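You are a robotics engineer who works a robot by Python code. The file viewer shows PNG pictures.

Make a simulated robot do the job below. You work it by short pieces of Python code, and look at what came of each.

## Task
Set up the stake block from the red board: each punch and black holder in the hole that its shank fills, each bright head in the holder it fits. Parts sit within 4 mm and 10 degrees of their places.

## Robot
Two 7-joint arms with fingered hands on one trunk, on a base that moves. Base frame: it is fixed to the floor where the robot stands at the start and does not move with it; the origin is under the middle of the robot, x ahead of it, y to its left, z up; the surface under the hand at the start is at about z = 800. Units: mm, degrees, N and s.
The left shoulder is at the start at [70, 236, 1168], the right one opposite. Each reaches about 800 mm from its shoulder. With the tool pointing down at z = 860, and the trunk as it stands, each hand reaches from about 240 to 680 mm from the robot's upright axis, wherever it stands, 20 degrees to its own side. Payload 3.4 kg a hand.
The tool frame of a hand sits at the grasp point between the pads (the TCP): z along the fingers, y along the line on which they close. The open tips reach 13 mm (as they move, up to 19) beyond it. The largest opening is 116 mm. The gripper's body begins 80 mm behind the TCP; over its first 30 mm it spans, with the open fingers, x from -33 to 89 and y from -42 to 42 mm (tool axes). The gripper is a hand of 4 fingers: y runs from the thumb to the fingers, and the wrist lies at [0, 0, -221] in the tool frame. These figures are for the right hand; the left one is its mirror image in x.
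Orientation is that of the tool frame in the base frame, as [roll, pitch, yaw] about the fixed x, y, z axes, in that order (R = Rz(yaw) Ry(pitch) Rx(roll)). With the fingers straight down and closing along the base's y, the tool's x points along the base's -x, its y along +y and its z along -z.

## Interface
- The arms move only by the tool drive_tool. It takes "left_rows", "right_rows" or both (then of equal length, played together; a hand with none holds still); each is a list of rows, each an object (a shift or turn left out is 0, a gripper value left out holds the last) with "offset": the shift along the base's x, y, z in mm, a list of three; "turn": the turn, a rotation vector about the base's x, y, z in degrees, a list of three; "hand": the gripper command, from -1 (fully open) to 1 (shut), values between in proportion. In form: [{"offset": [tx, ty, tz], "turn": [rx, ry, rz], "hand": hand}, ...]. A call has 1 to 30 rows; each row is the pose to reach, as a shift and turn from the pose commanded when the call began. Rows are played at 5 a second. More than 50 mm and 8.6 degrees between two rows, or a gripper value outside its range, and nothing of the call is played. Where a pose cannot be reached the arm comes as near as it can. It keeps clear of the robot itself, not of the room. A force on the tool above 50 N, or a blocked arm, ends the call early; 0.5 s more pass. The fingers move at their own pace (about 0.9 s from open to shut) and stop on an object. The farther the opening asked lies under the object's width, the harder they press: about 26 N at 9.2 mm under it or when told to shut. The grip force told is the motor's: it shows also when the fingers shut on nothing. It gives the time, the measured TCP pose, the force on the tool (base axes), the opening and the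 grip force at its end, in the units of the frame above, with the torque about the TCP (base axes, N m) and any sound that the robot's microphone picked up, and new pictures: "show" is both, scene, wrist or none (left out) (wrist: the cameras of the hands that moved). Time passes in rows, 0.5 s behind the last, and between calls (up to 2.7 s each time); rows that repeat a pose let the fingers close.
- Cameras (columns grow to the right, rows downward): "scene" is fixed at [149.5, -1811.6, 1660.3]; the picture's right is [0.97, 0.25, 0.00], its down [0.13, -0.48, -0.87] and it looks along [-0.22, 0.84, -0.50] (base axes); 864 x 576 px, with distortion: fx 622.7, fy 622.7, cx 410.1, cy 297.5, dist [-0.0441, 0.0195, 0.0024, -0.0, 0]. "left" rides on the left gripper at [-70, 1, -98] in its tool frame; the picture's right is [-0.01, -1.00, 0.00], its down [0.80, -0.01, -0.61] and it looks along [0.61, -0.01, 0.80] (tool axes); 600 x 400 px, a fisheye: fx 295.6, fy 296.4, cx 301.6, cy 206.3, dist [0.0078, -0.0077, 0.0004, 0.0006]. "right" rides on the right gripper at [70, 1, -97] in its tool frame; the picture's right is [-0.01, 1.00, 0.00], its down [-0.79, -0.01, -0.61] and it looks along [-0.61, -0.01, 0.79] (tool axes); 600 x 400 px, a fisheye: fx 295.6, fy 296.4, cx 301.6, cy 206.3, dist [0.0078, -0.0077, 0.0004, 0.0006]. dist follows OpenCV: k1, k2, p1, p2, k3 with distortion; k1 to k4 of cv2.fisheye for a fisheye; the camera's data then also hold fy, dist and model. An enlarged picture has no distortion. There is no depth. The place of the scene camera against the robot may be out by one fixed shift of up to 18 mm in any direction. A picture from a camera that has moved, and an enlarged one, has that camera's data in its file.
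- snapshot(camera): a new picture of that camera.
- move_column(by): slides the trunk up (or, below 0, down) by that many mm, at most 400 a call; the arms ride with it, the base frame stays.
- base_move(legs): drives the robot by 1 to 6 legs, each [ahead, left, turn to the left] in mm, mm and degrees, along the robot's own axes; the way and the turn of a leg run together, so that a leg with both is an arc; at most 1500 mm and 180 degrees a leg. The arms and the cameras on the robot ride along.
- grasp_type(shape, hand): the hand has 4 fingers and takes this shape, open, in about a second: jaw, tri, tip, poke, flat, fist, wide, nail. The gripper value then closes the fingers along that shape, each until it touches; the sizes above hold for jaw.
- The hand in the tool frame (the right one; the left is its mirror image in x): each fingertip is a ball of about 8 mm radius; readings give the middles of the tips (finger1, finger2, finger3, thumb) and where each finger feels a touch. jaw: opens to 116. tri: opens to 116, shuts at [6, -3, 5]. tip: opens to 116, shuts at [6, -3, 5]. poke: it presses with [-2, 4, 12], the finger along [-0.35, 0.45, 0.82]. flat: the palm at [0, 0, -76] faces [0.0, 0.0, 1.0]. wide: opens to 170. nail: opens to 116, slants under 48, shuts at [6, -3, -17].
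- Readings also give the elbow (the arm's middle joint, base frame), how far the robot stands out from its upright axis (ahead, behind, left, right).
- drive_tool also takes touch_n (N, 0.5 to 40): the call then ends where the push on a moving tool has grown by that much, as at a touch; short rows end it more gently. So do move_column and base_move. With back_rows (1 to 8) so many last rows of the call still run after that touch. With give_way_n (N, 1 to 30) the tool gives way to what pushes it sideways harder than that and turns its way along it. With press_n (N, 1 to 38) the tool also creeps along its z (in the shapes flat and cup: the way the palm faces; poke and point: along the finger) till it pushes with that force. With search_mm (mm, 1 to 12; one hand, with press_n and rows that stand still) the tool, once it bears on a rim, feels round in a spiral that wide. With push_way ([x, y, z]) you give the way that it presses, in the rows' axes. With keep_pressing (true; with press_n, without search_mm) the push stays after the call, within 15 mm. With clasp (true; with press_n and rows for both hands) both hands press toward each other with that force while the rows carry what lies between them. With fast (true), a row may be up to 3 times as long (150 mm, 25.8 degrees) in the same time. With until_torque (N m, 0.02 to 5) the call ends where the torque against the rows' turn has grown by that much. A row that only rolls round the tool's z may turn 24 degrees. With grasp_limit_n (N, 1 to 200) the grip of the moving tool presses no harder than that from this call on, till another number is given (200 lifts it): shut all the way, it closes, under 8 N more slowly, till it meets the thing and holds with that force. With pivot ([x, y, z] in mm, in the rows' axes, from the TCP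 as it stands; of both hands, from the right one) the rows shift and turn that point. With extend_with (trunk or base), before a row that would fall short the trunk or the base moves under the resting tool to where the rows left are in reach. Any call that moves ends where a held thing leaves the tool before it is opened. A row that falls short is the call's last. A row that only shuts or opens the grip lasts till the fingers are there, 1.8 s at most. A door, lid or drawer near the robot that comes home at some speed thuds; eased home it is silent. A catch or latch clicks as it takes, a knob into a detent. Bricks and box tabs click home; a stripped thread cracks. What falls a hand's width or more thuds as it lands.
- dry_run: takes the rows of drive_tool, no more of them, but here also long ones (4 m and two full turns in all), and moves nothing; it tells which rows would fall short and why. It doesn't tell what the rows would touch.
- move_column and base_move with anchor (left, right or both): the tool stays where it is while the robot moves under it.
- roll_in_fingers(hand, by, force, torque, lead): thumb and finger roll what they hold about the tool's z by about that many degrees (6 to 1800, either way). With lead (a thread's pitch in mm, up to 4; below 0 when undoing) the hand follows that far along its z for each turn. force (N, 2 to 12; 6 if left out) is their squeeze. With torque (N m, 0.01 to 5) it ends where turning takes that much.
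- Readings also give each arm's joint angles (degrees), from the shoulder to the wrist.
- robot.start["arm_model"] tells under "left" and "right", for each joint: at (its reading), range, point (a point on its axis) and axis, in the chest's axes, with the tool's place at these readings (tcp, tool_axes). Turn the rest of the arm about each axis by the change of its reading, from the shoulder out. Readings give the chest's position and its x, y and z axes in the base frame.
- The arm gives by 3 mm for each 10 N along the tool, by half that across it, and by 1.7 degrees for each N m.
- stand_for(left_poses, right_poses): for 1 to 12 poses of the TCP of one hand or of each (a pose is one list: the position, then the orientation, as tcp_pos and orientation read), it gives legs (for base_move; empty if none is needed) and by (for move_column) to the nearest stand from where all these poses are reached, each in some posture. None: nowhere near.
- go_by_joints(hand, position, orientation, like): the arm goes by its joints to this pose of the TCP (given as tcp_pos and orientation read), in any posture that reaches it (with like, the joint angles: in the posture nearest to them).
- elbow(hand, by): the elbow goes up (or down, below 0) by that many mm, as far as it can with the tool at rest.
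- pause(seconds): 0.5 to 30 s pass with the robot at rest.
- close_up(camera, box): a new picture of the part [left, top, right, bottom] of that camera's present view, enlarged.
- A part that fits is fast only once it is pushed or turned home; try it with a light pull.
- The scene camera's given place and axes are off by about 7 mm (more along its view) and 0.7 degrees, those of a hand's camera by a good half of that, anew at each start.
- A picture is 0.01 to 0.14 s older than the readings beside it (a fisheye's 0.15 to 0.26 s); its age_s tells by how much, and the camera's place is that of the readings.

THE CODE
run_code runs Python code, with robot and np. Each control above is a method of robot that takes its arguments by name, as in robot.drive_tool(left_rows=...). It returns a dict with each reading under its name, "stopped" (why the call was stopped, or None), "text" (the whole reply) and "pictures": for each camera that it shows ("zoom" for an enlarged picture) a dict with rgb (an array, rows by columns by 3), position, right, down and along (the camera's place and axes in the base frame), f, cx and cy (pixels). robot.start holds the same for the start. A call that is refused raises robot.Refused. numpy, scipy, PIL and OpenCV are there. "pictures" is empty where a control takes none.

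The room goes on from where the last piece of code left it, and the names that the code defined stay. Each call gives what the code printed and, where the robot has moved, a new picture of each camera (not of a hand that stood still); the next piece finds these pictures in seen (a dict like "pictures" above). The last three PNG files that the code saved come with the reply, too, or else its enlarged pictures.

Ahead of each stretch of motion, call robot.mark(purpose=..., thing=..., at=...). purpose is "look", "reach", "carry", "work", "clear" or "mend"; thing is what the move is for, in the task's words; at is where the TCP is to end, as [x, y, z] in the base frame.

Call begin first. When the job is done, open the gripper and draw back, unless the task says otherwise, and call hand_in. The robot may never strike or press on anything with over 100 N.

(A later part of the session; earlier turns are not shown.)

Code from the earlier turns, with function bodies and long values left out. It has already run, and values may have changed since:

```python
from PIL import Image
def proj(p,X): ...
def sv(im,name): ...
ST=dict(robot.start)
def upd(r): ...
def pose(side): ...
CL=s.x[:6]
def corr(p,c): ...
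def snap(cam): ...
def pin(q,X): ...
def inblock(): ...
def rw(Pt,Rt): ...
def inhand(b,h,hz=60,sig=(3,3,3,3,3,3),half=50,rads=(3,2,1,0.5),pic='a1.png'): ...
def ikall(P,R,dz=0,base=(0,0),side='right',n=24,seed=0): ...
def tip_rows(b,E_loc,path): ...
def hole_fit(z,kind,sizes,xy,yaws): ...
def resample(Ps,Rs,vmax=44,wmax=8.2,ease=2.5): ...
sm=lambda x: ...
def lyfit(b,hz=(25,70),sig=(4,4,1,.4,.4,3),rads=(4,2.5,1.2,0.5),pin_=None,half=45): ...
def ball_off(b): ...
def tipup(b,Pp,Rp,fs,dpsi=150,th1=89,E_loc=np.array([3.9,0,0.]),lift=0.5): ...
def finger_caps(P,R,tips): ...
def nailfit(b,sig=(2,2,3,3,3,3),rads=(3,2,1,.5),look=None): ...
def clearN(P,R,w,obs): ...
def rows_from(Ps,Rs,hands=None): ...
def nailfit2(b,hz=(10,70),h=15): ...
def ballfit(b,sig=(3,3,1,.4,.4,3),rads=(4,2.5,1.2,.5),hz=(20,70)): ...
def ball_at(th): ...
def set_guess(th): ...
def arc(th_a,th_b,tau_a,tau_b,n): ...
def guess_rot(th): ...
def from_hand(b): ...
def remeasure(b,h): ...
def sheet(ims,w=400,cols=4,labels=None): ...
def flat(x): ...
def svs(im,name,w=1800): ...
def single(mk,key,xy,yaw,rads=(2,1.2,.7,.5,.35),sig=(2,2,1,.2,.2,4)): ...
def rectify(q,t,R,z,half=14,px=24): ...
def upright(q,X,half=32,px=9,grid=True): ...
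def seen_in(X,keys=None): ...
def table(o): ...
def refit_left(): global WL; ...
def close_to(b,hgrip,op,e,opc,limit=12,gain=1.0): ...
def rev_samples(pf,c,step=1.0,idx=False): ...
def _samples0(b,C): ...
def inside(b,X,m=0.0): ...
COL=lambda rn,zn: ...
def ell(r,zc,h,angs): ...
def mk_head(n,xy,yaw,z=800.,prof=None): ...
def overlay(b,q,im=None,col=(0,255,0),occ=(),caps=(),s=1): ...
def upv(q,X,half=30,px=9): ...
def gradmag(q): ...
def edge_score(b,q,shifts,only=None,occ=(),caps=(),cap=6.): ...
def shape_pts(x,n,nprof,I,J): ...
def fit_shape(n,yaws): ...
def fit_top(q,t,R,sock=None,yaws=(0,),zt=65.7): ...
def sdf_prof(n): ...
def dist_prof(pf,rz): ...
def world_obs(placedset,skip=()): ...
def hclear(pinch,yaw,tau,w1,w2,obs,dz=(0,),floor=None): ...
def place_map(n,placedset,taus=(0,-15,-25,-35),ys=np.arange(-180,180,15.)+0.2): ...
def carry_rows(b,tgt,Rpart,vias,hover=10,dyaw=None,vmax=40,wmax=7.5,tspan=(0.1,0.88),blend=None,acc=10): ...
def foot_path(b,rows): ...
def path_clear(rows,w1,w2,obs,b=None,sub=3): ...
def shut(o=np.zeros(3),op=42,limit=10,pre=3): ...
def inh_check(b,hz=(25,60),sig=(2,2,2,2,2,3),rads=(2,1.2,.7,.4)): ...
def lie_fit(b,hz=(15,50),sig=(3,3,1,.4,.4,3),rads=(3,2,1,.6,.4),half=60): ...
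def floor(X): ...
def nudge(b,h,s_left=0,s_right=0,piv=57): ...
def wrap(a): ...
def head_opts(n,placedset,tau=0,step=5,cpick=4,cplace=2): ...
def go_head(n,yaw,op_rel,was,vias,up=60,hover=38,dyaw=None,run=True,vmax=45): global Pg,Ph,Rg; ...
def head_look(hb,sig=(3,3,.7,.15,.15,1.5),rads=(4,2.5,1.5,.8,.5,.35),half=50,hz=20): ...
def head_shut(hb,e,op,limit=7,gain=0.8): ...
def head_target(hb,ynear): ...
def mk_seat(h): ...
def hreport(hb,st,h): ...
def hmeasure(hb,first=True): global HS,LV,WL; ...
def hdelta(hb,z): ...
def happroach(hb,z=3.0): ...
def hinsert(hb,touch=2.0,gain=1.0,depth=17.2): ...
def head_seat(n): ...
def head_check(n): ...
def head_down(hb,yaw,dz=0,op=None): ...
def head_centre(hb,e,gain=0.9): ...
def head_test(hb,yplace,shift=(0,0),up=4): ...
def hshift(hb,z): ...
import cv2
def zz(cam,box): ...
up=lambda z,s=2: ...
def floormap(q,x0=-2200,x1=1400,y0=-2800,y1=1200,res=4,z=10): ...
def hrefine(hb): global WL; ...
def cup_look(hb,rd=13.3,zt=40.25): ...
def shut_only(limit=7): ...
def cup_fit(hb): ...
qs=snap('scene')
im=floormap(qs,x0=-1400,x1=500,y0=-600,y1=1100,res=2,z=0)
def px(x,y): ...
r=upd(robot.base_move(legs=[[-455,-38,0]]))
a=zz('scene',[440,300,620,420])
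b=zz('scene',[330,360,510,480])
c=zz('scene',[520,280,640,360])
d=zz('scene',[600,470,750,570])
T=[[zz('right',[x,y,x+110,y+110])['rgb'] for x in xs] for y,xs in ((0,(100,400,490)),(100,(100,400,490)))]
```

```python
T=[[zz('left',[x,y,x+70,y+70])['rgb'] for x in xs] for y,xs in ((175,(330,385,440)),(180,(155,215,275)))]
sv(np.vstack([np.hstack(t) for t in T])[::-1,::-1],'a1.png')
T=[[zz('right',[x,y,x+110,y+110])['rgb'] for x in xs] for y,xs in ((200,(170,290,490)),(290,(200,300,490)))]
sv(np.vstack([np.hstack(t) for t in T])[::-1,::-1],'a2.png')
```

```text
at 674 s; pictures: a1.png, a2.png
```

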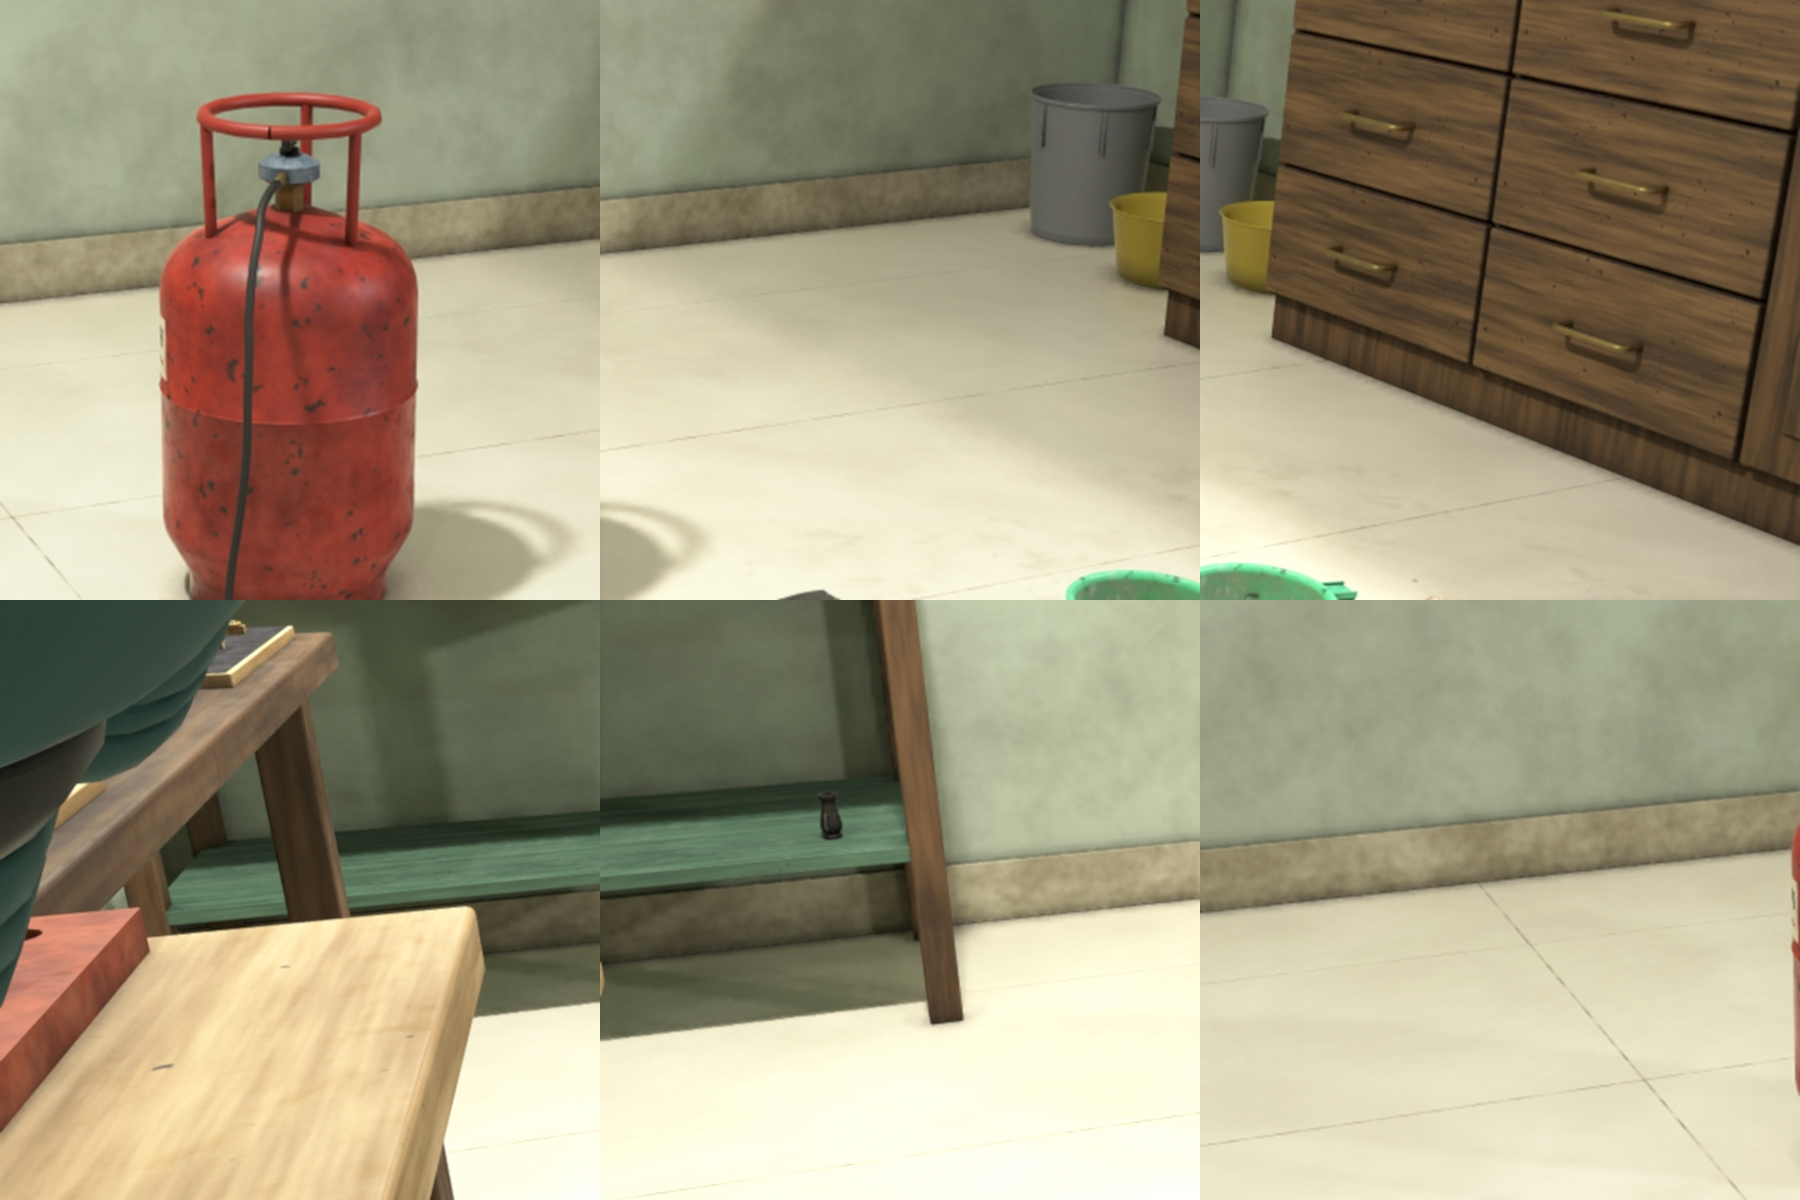

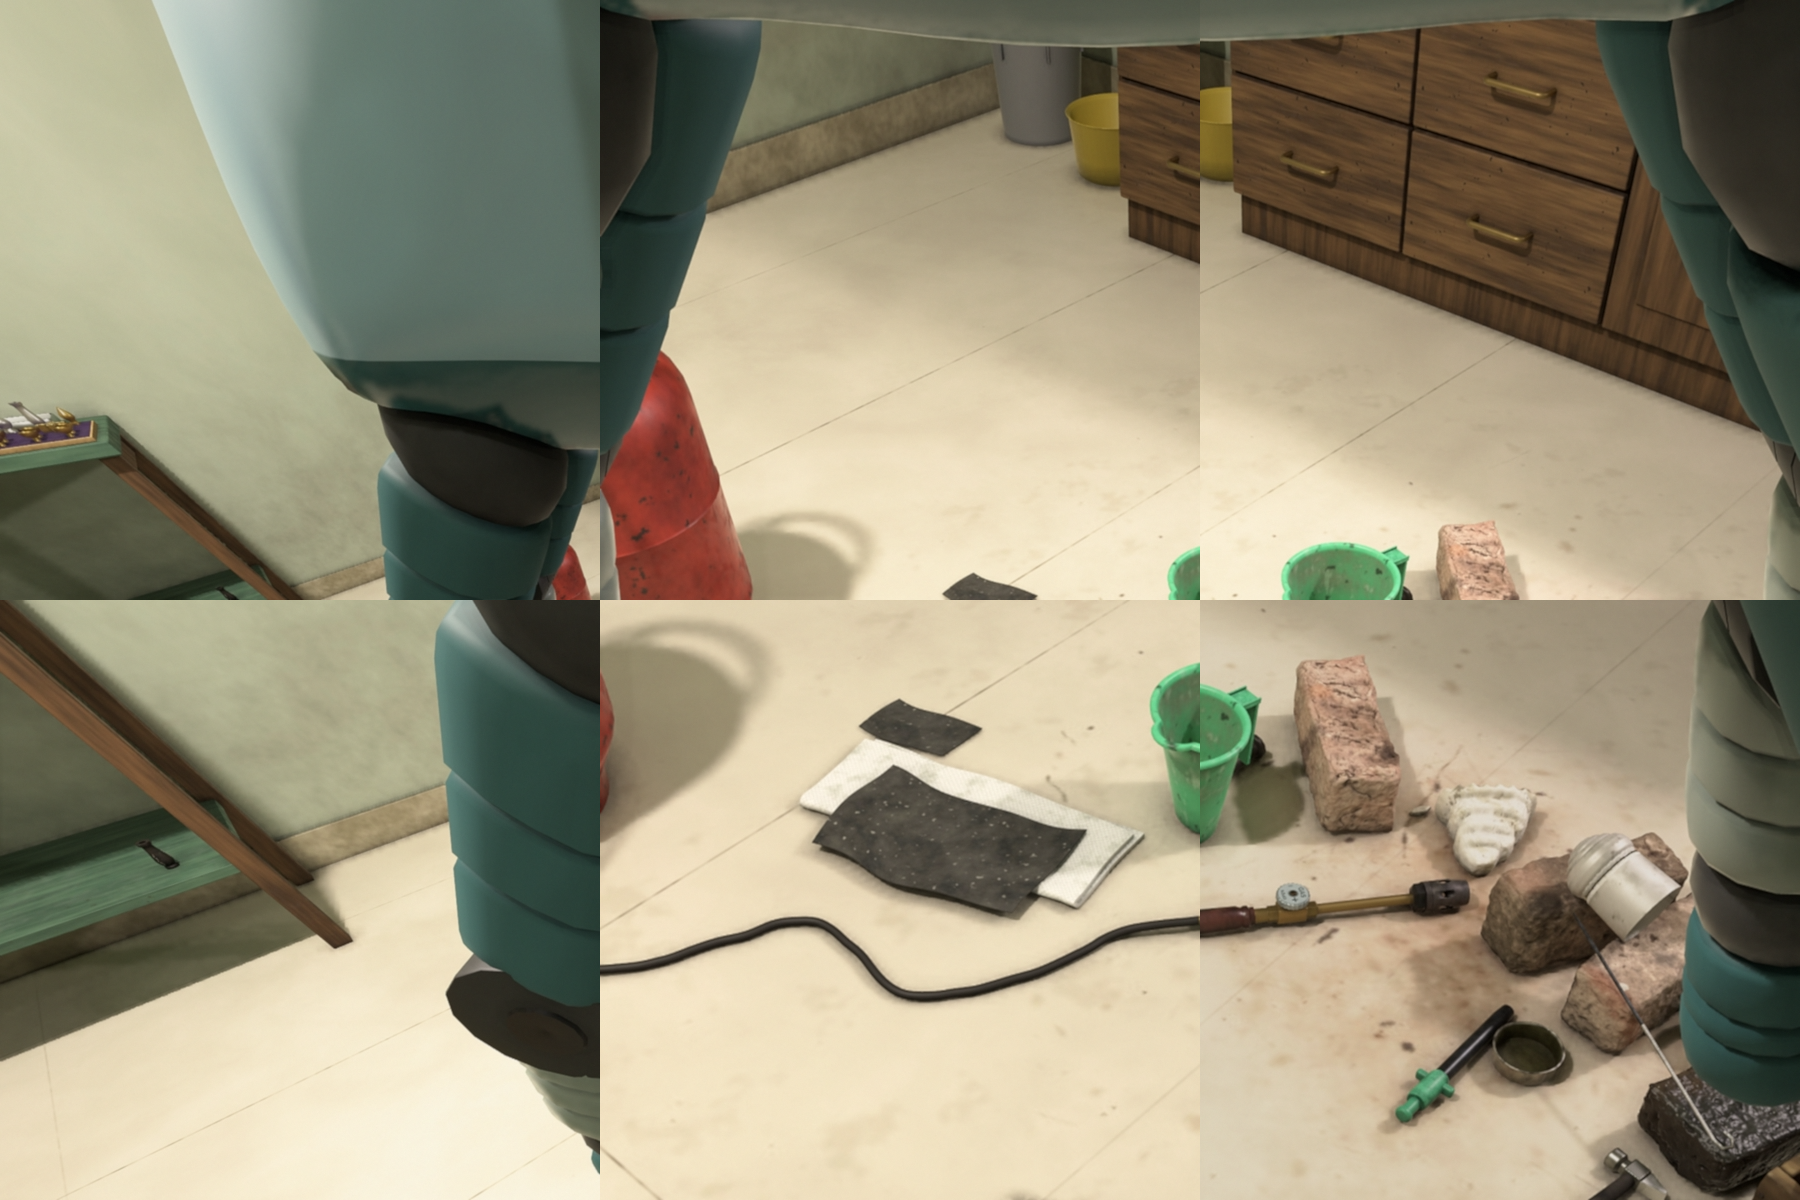

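```python
robot.mark(purpose='mend',thing='fallen bright head (find it on the floor)',at=[-322.,-341.,340.])
r=upd(robot.move_column(by=-400)); print(r['stopped'])
if not r['stopped']:
    r=upd(robot.move_column(by=-270)); print(r['stopped'],r['chest position'],r['right_tcp_pos'],r['left_tcp_pos'])
```

```text
None
None [-444.8, 237.7, 661.7] [-325.5, -340.9, 339.4] [2.1, 415.6, 329.4]
at 683 s; pictures: scene, right, left
```

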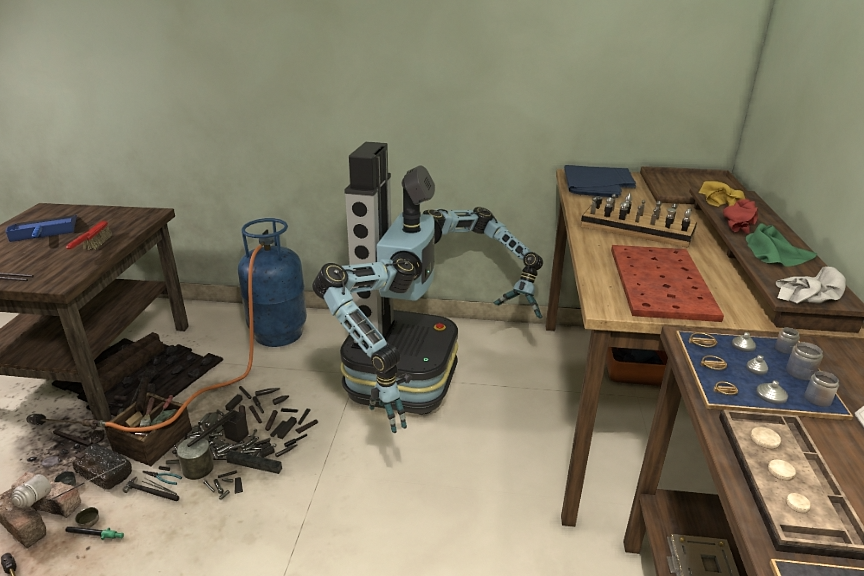

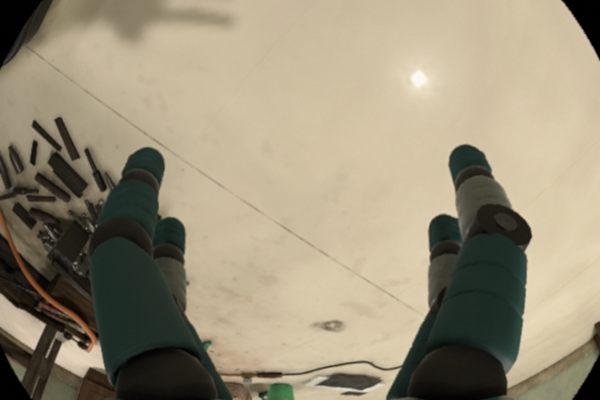

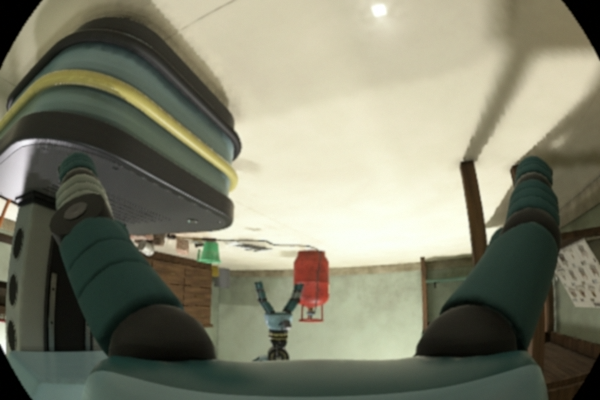

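```python
T=[[zz('left',[x,y,x+w,y+w])['rgb'] for x,y,w in L] for L in (((490,40,110),(500,130,100),(410,200,90)),((20,0,140),(130,30,140),(530,190,70)))]
sv(np.vstack([np.hstack(t) for t in T])[::-1,::-1],'a1.png')
ql=corr(snap('left'),CL); sv(floormap(ql,x0=-800,x1=1600,y0=-2900,y1=1000,res=3.5),'a2.png')
```

```text
at 683 s; pictures: a1.png, a2.png
```

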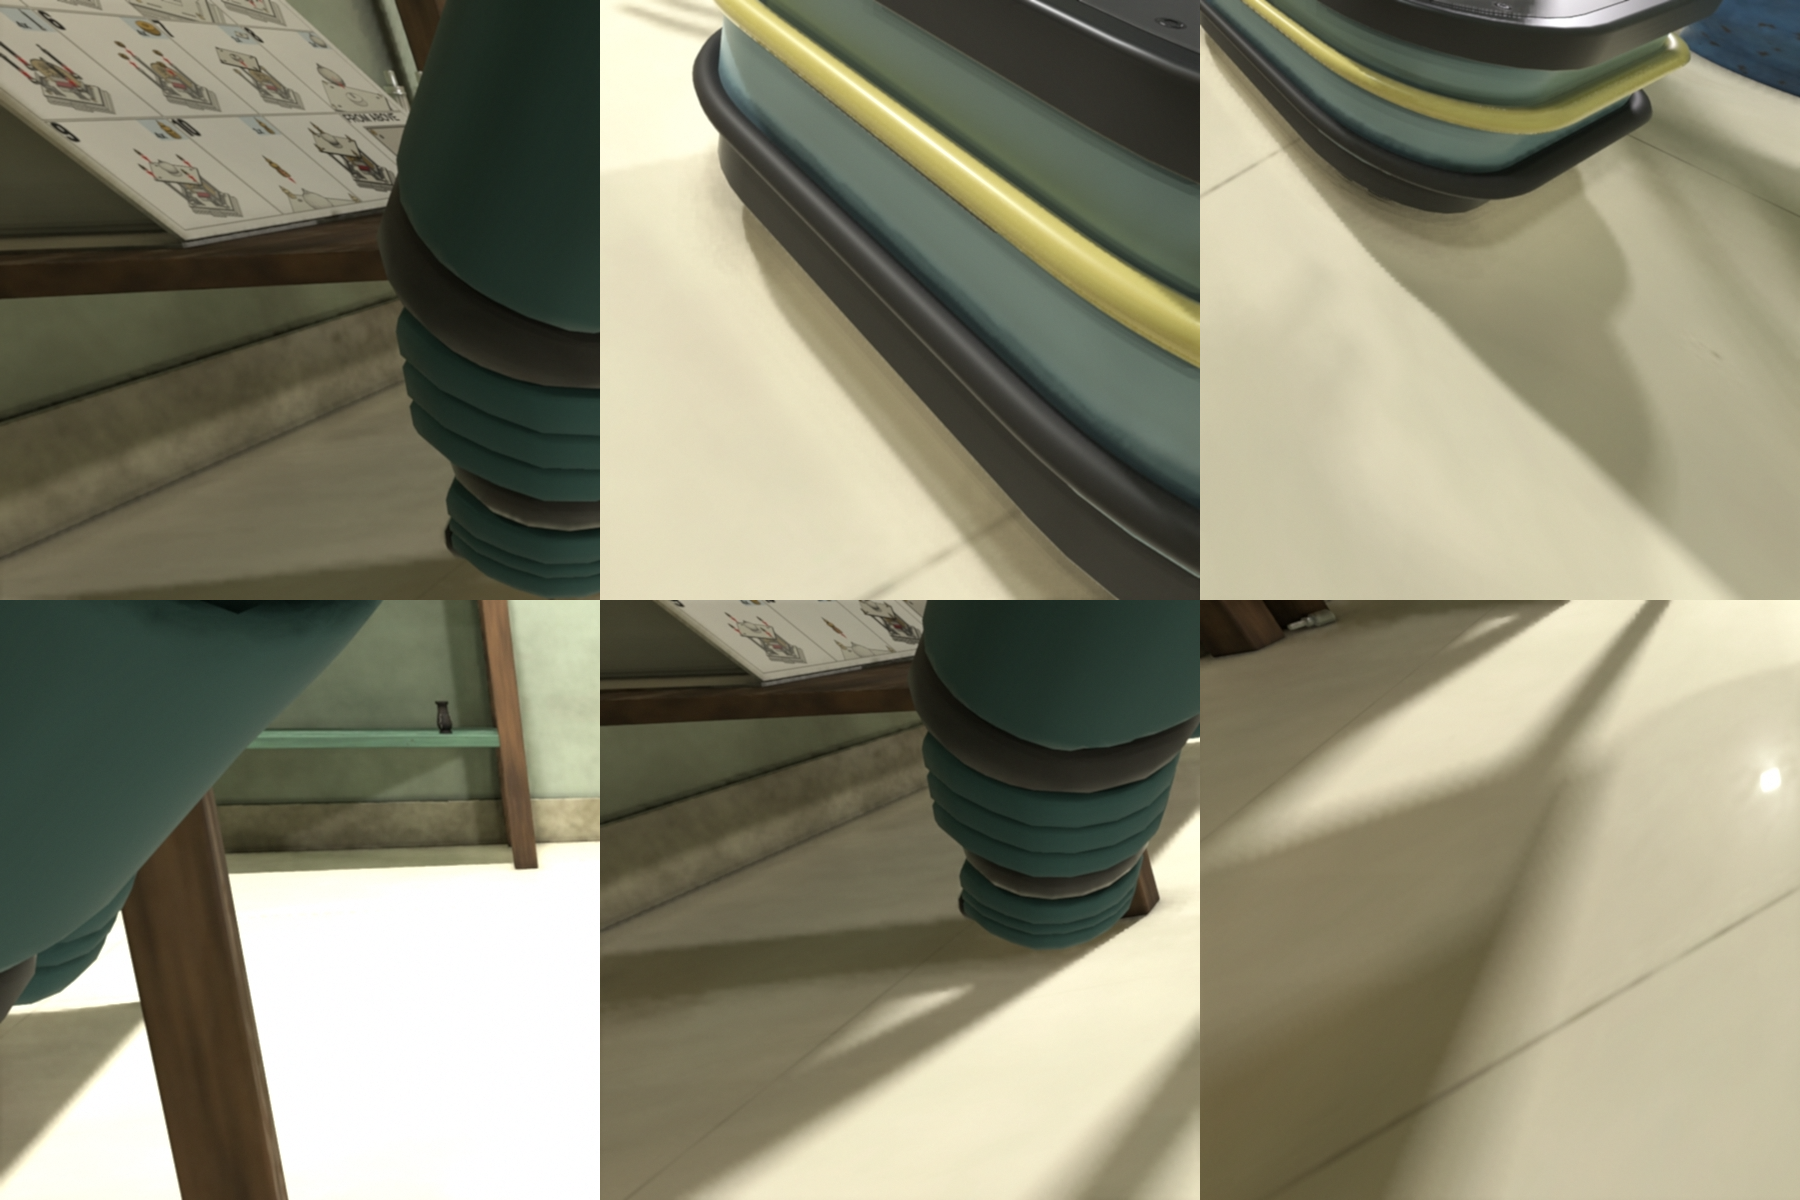

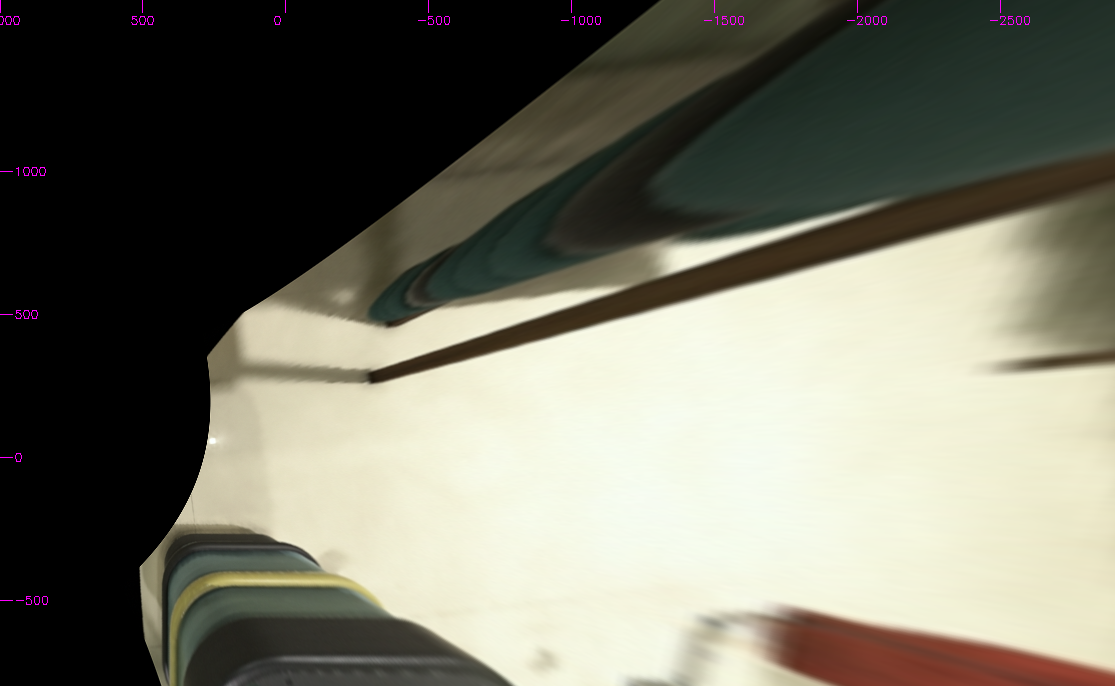

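```python
def ray_of(z,u,v): 
    d=np.array(z['along'])+(u-z['cx'])/z['f']*np.array(z['right'])+(v-z['cy'])/z['f']*np.array(z['down']); return np.array(z['position']),d/np.linalg.norm(d)
def on_z(z,u,v,h=0.):
    C,d=ray_of(z,u,v); return C+d*(h-C[2])/d[2]
z=corr(zz('left',[490,40,600,150]),CL); X=on_z(z,599-112,599-21,13); print(X,proj(ql,X))
print('legs',on_z(z,599-52,599-50),on_z(z,599-84,599-37),on_z(z,599-135,599-12))
uv=proj(ql,X)
outs=[]
for b in ([560,110,600,150],[570,100,600,160],[540,90,600,150]):
    try:
        z2=corr(zz('left',b),CL); print(b,z2['f'],pin(z2,X[None])); outs.append(z2['rgb'][::-1,::-1])
    except Exception as ex: print(ex)
sv(np.hstack(outs),'a1.png')
```

```text
[ 892.49 -306.38   13.  ] [612.51 155.02]
legs [ 909.64 -240.98    0.  ] [ 906.62 -277.7     0.  ] [ 920.09 -369.37    0.  ]
[560, 110, 600, 150] 1240.1 [[705.97 438.27]]
[570, 100, 600, 160] 1391.7 [[681.51 472.7 ]]
[540, 90, 600, 150] 859.8 [[623.81 448.01]]
at 683 s; pictures: a1.png
```

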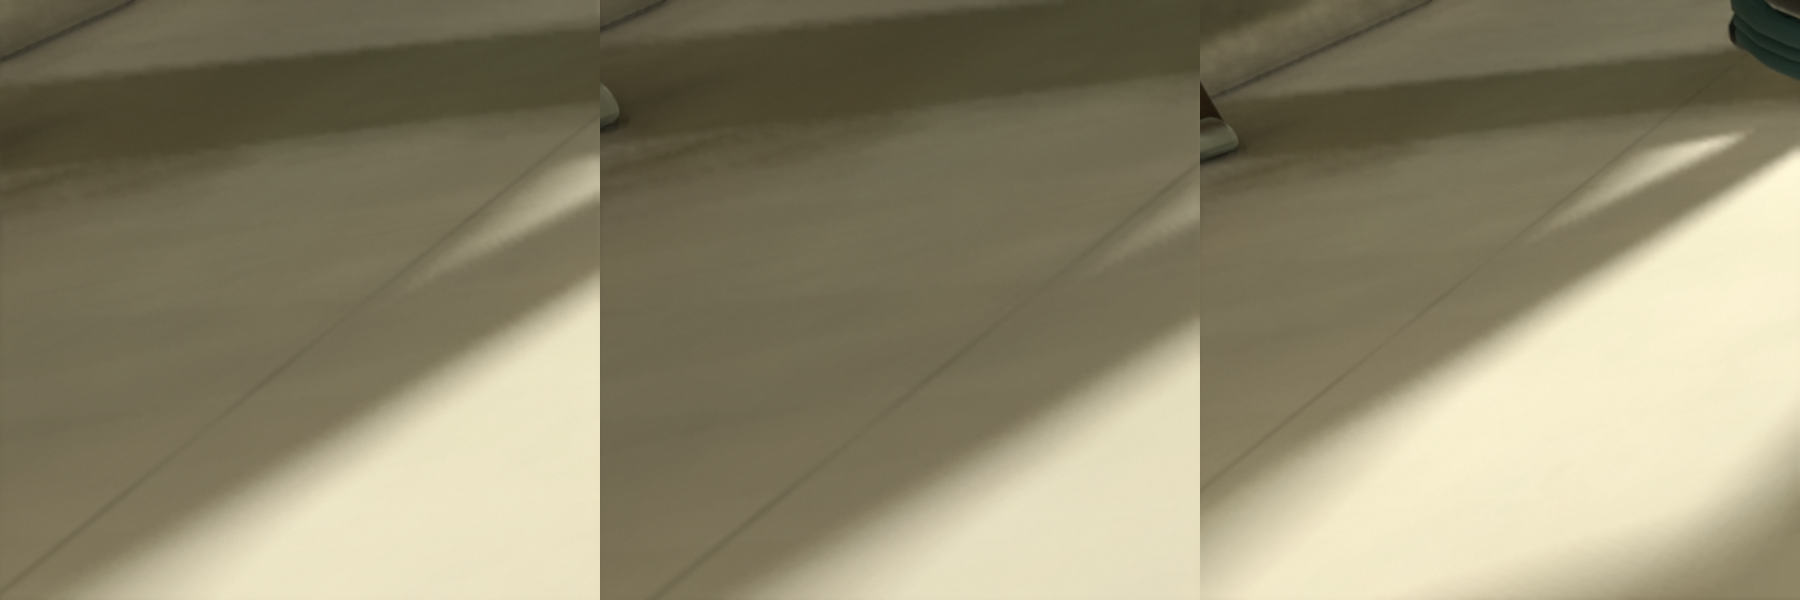

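```python
outs=[]
for b in ([585,105,600,205],[570,85,600,225],[540,20,600,300]):
    z2=corr(zz('left',b),CL); print(b,z2['f'],pin(z2,X[None])); outs.append(np.clip(255*(z2['rgb'][::-1,::-1]/255.)**0.7,0,255).astype(np.uint8)); 
    if b[0]==585: ZH=z2
sv(np.hstack(outs),'a1.png')
u,v=pin(ZH,X[None])[0]; c=np.clip(255*(ZH['rgb']/255.)**0.6,0,255).astype(np.uint8)[int(v)-100:int(v)+100,max(int(u)-110,0):600][::-1,::-1]
sv(np.array(Image.fromarray(c).resize((c.shape[1]*5,c.shape[0]*5),Image.LANCZOS)),'a2.png')
```

```text
[585, 105, 600, 205] 1048.4 [[528.13 299.3 ]]
[570, 85, 600, 225] 733.9 [[488.81 311.74]]
[540, 20, 600, 300] 224.4 [[518.85 415.08]]
at 683 s; pictures: a1.png, a2.png
```

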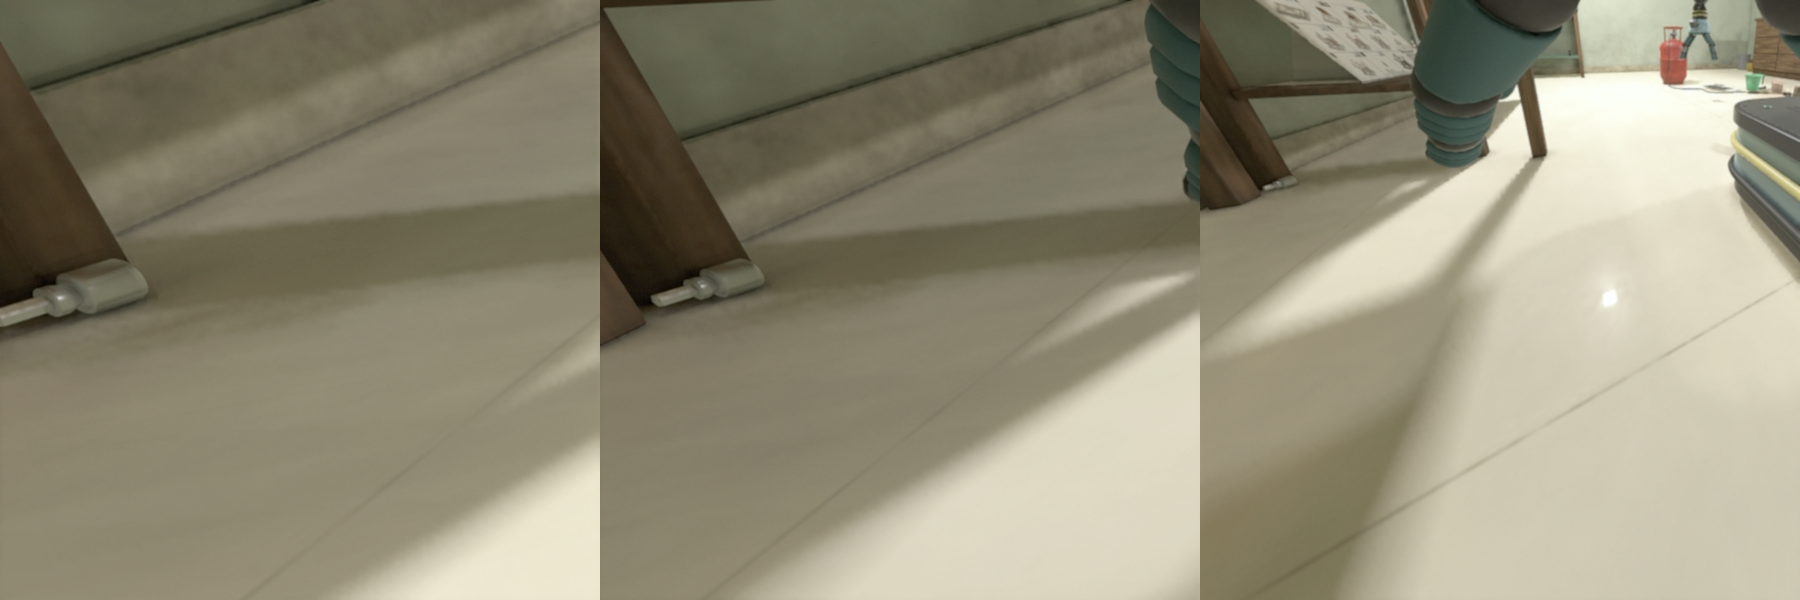

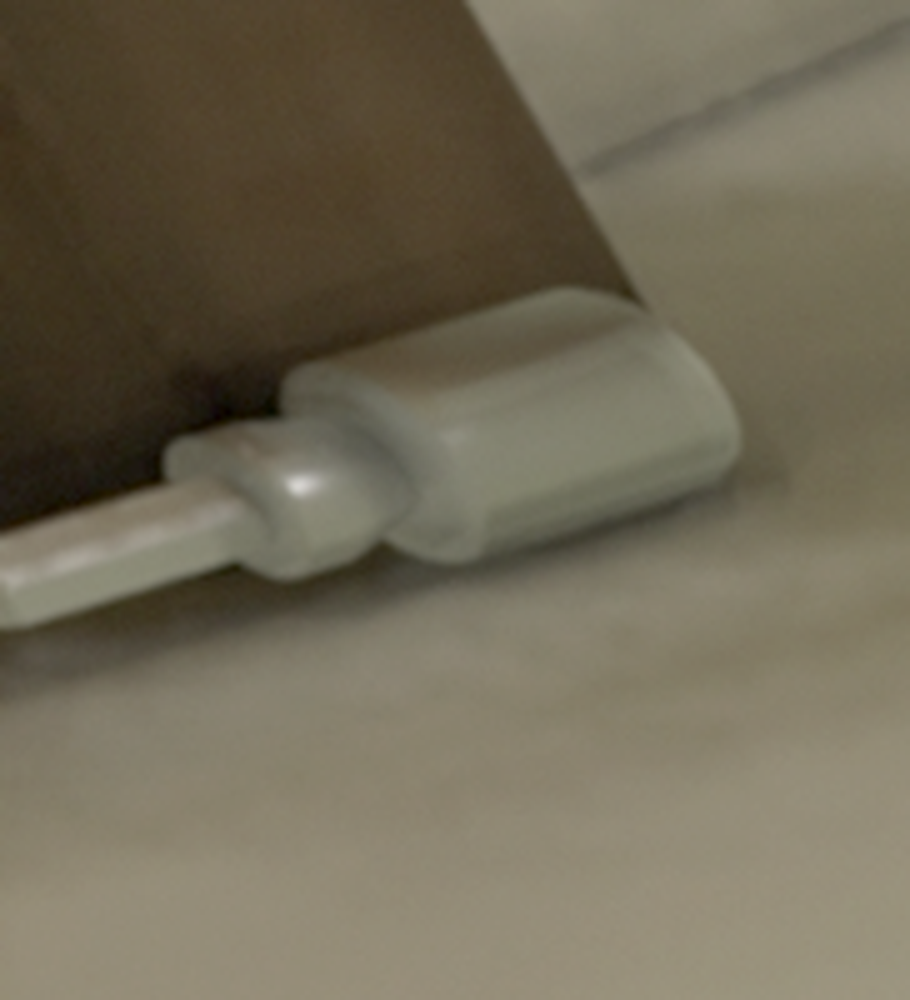

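```python
a=zz('scene',[300,130,570,310]); b=zz('scene',[540,290,780,450])
sv(up(a),'a1.png'); ZA=a; ZB=b
outs=[]
for bx in ([560,200,600,400],[560,0,600,400],[560,0,600,200]):
    z2=corr(zz('left',bx),CL); print(bx,z2['f']); outs.append(np.clip(255*(z2['rgb'][::-1,::-1]/255.)**0.6,0,255).astype(np.uint8))
sv(np.hstack(outs),'a2.png'); sv(up(b),'a3.png')
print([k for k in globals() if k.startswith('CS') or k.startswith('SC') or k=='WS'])
```

```text
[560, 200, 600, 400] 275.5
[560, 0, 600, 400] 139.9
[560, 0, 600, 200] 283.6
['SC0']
at 683 s; pictures: a1.png, a2.png, a3.png
```

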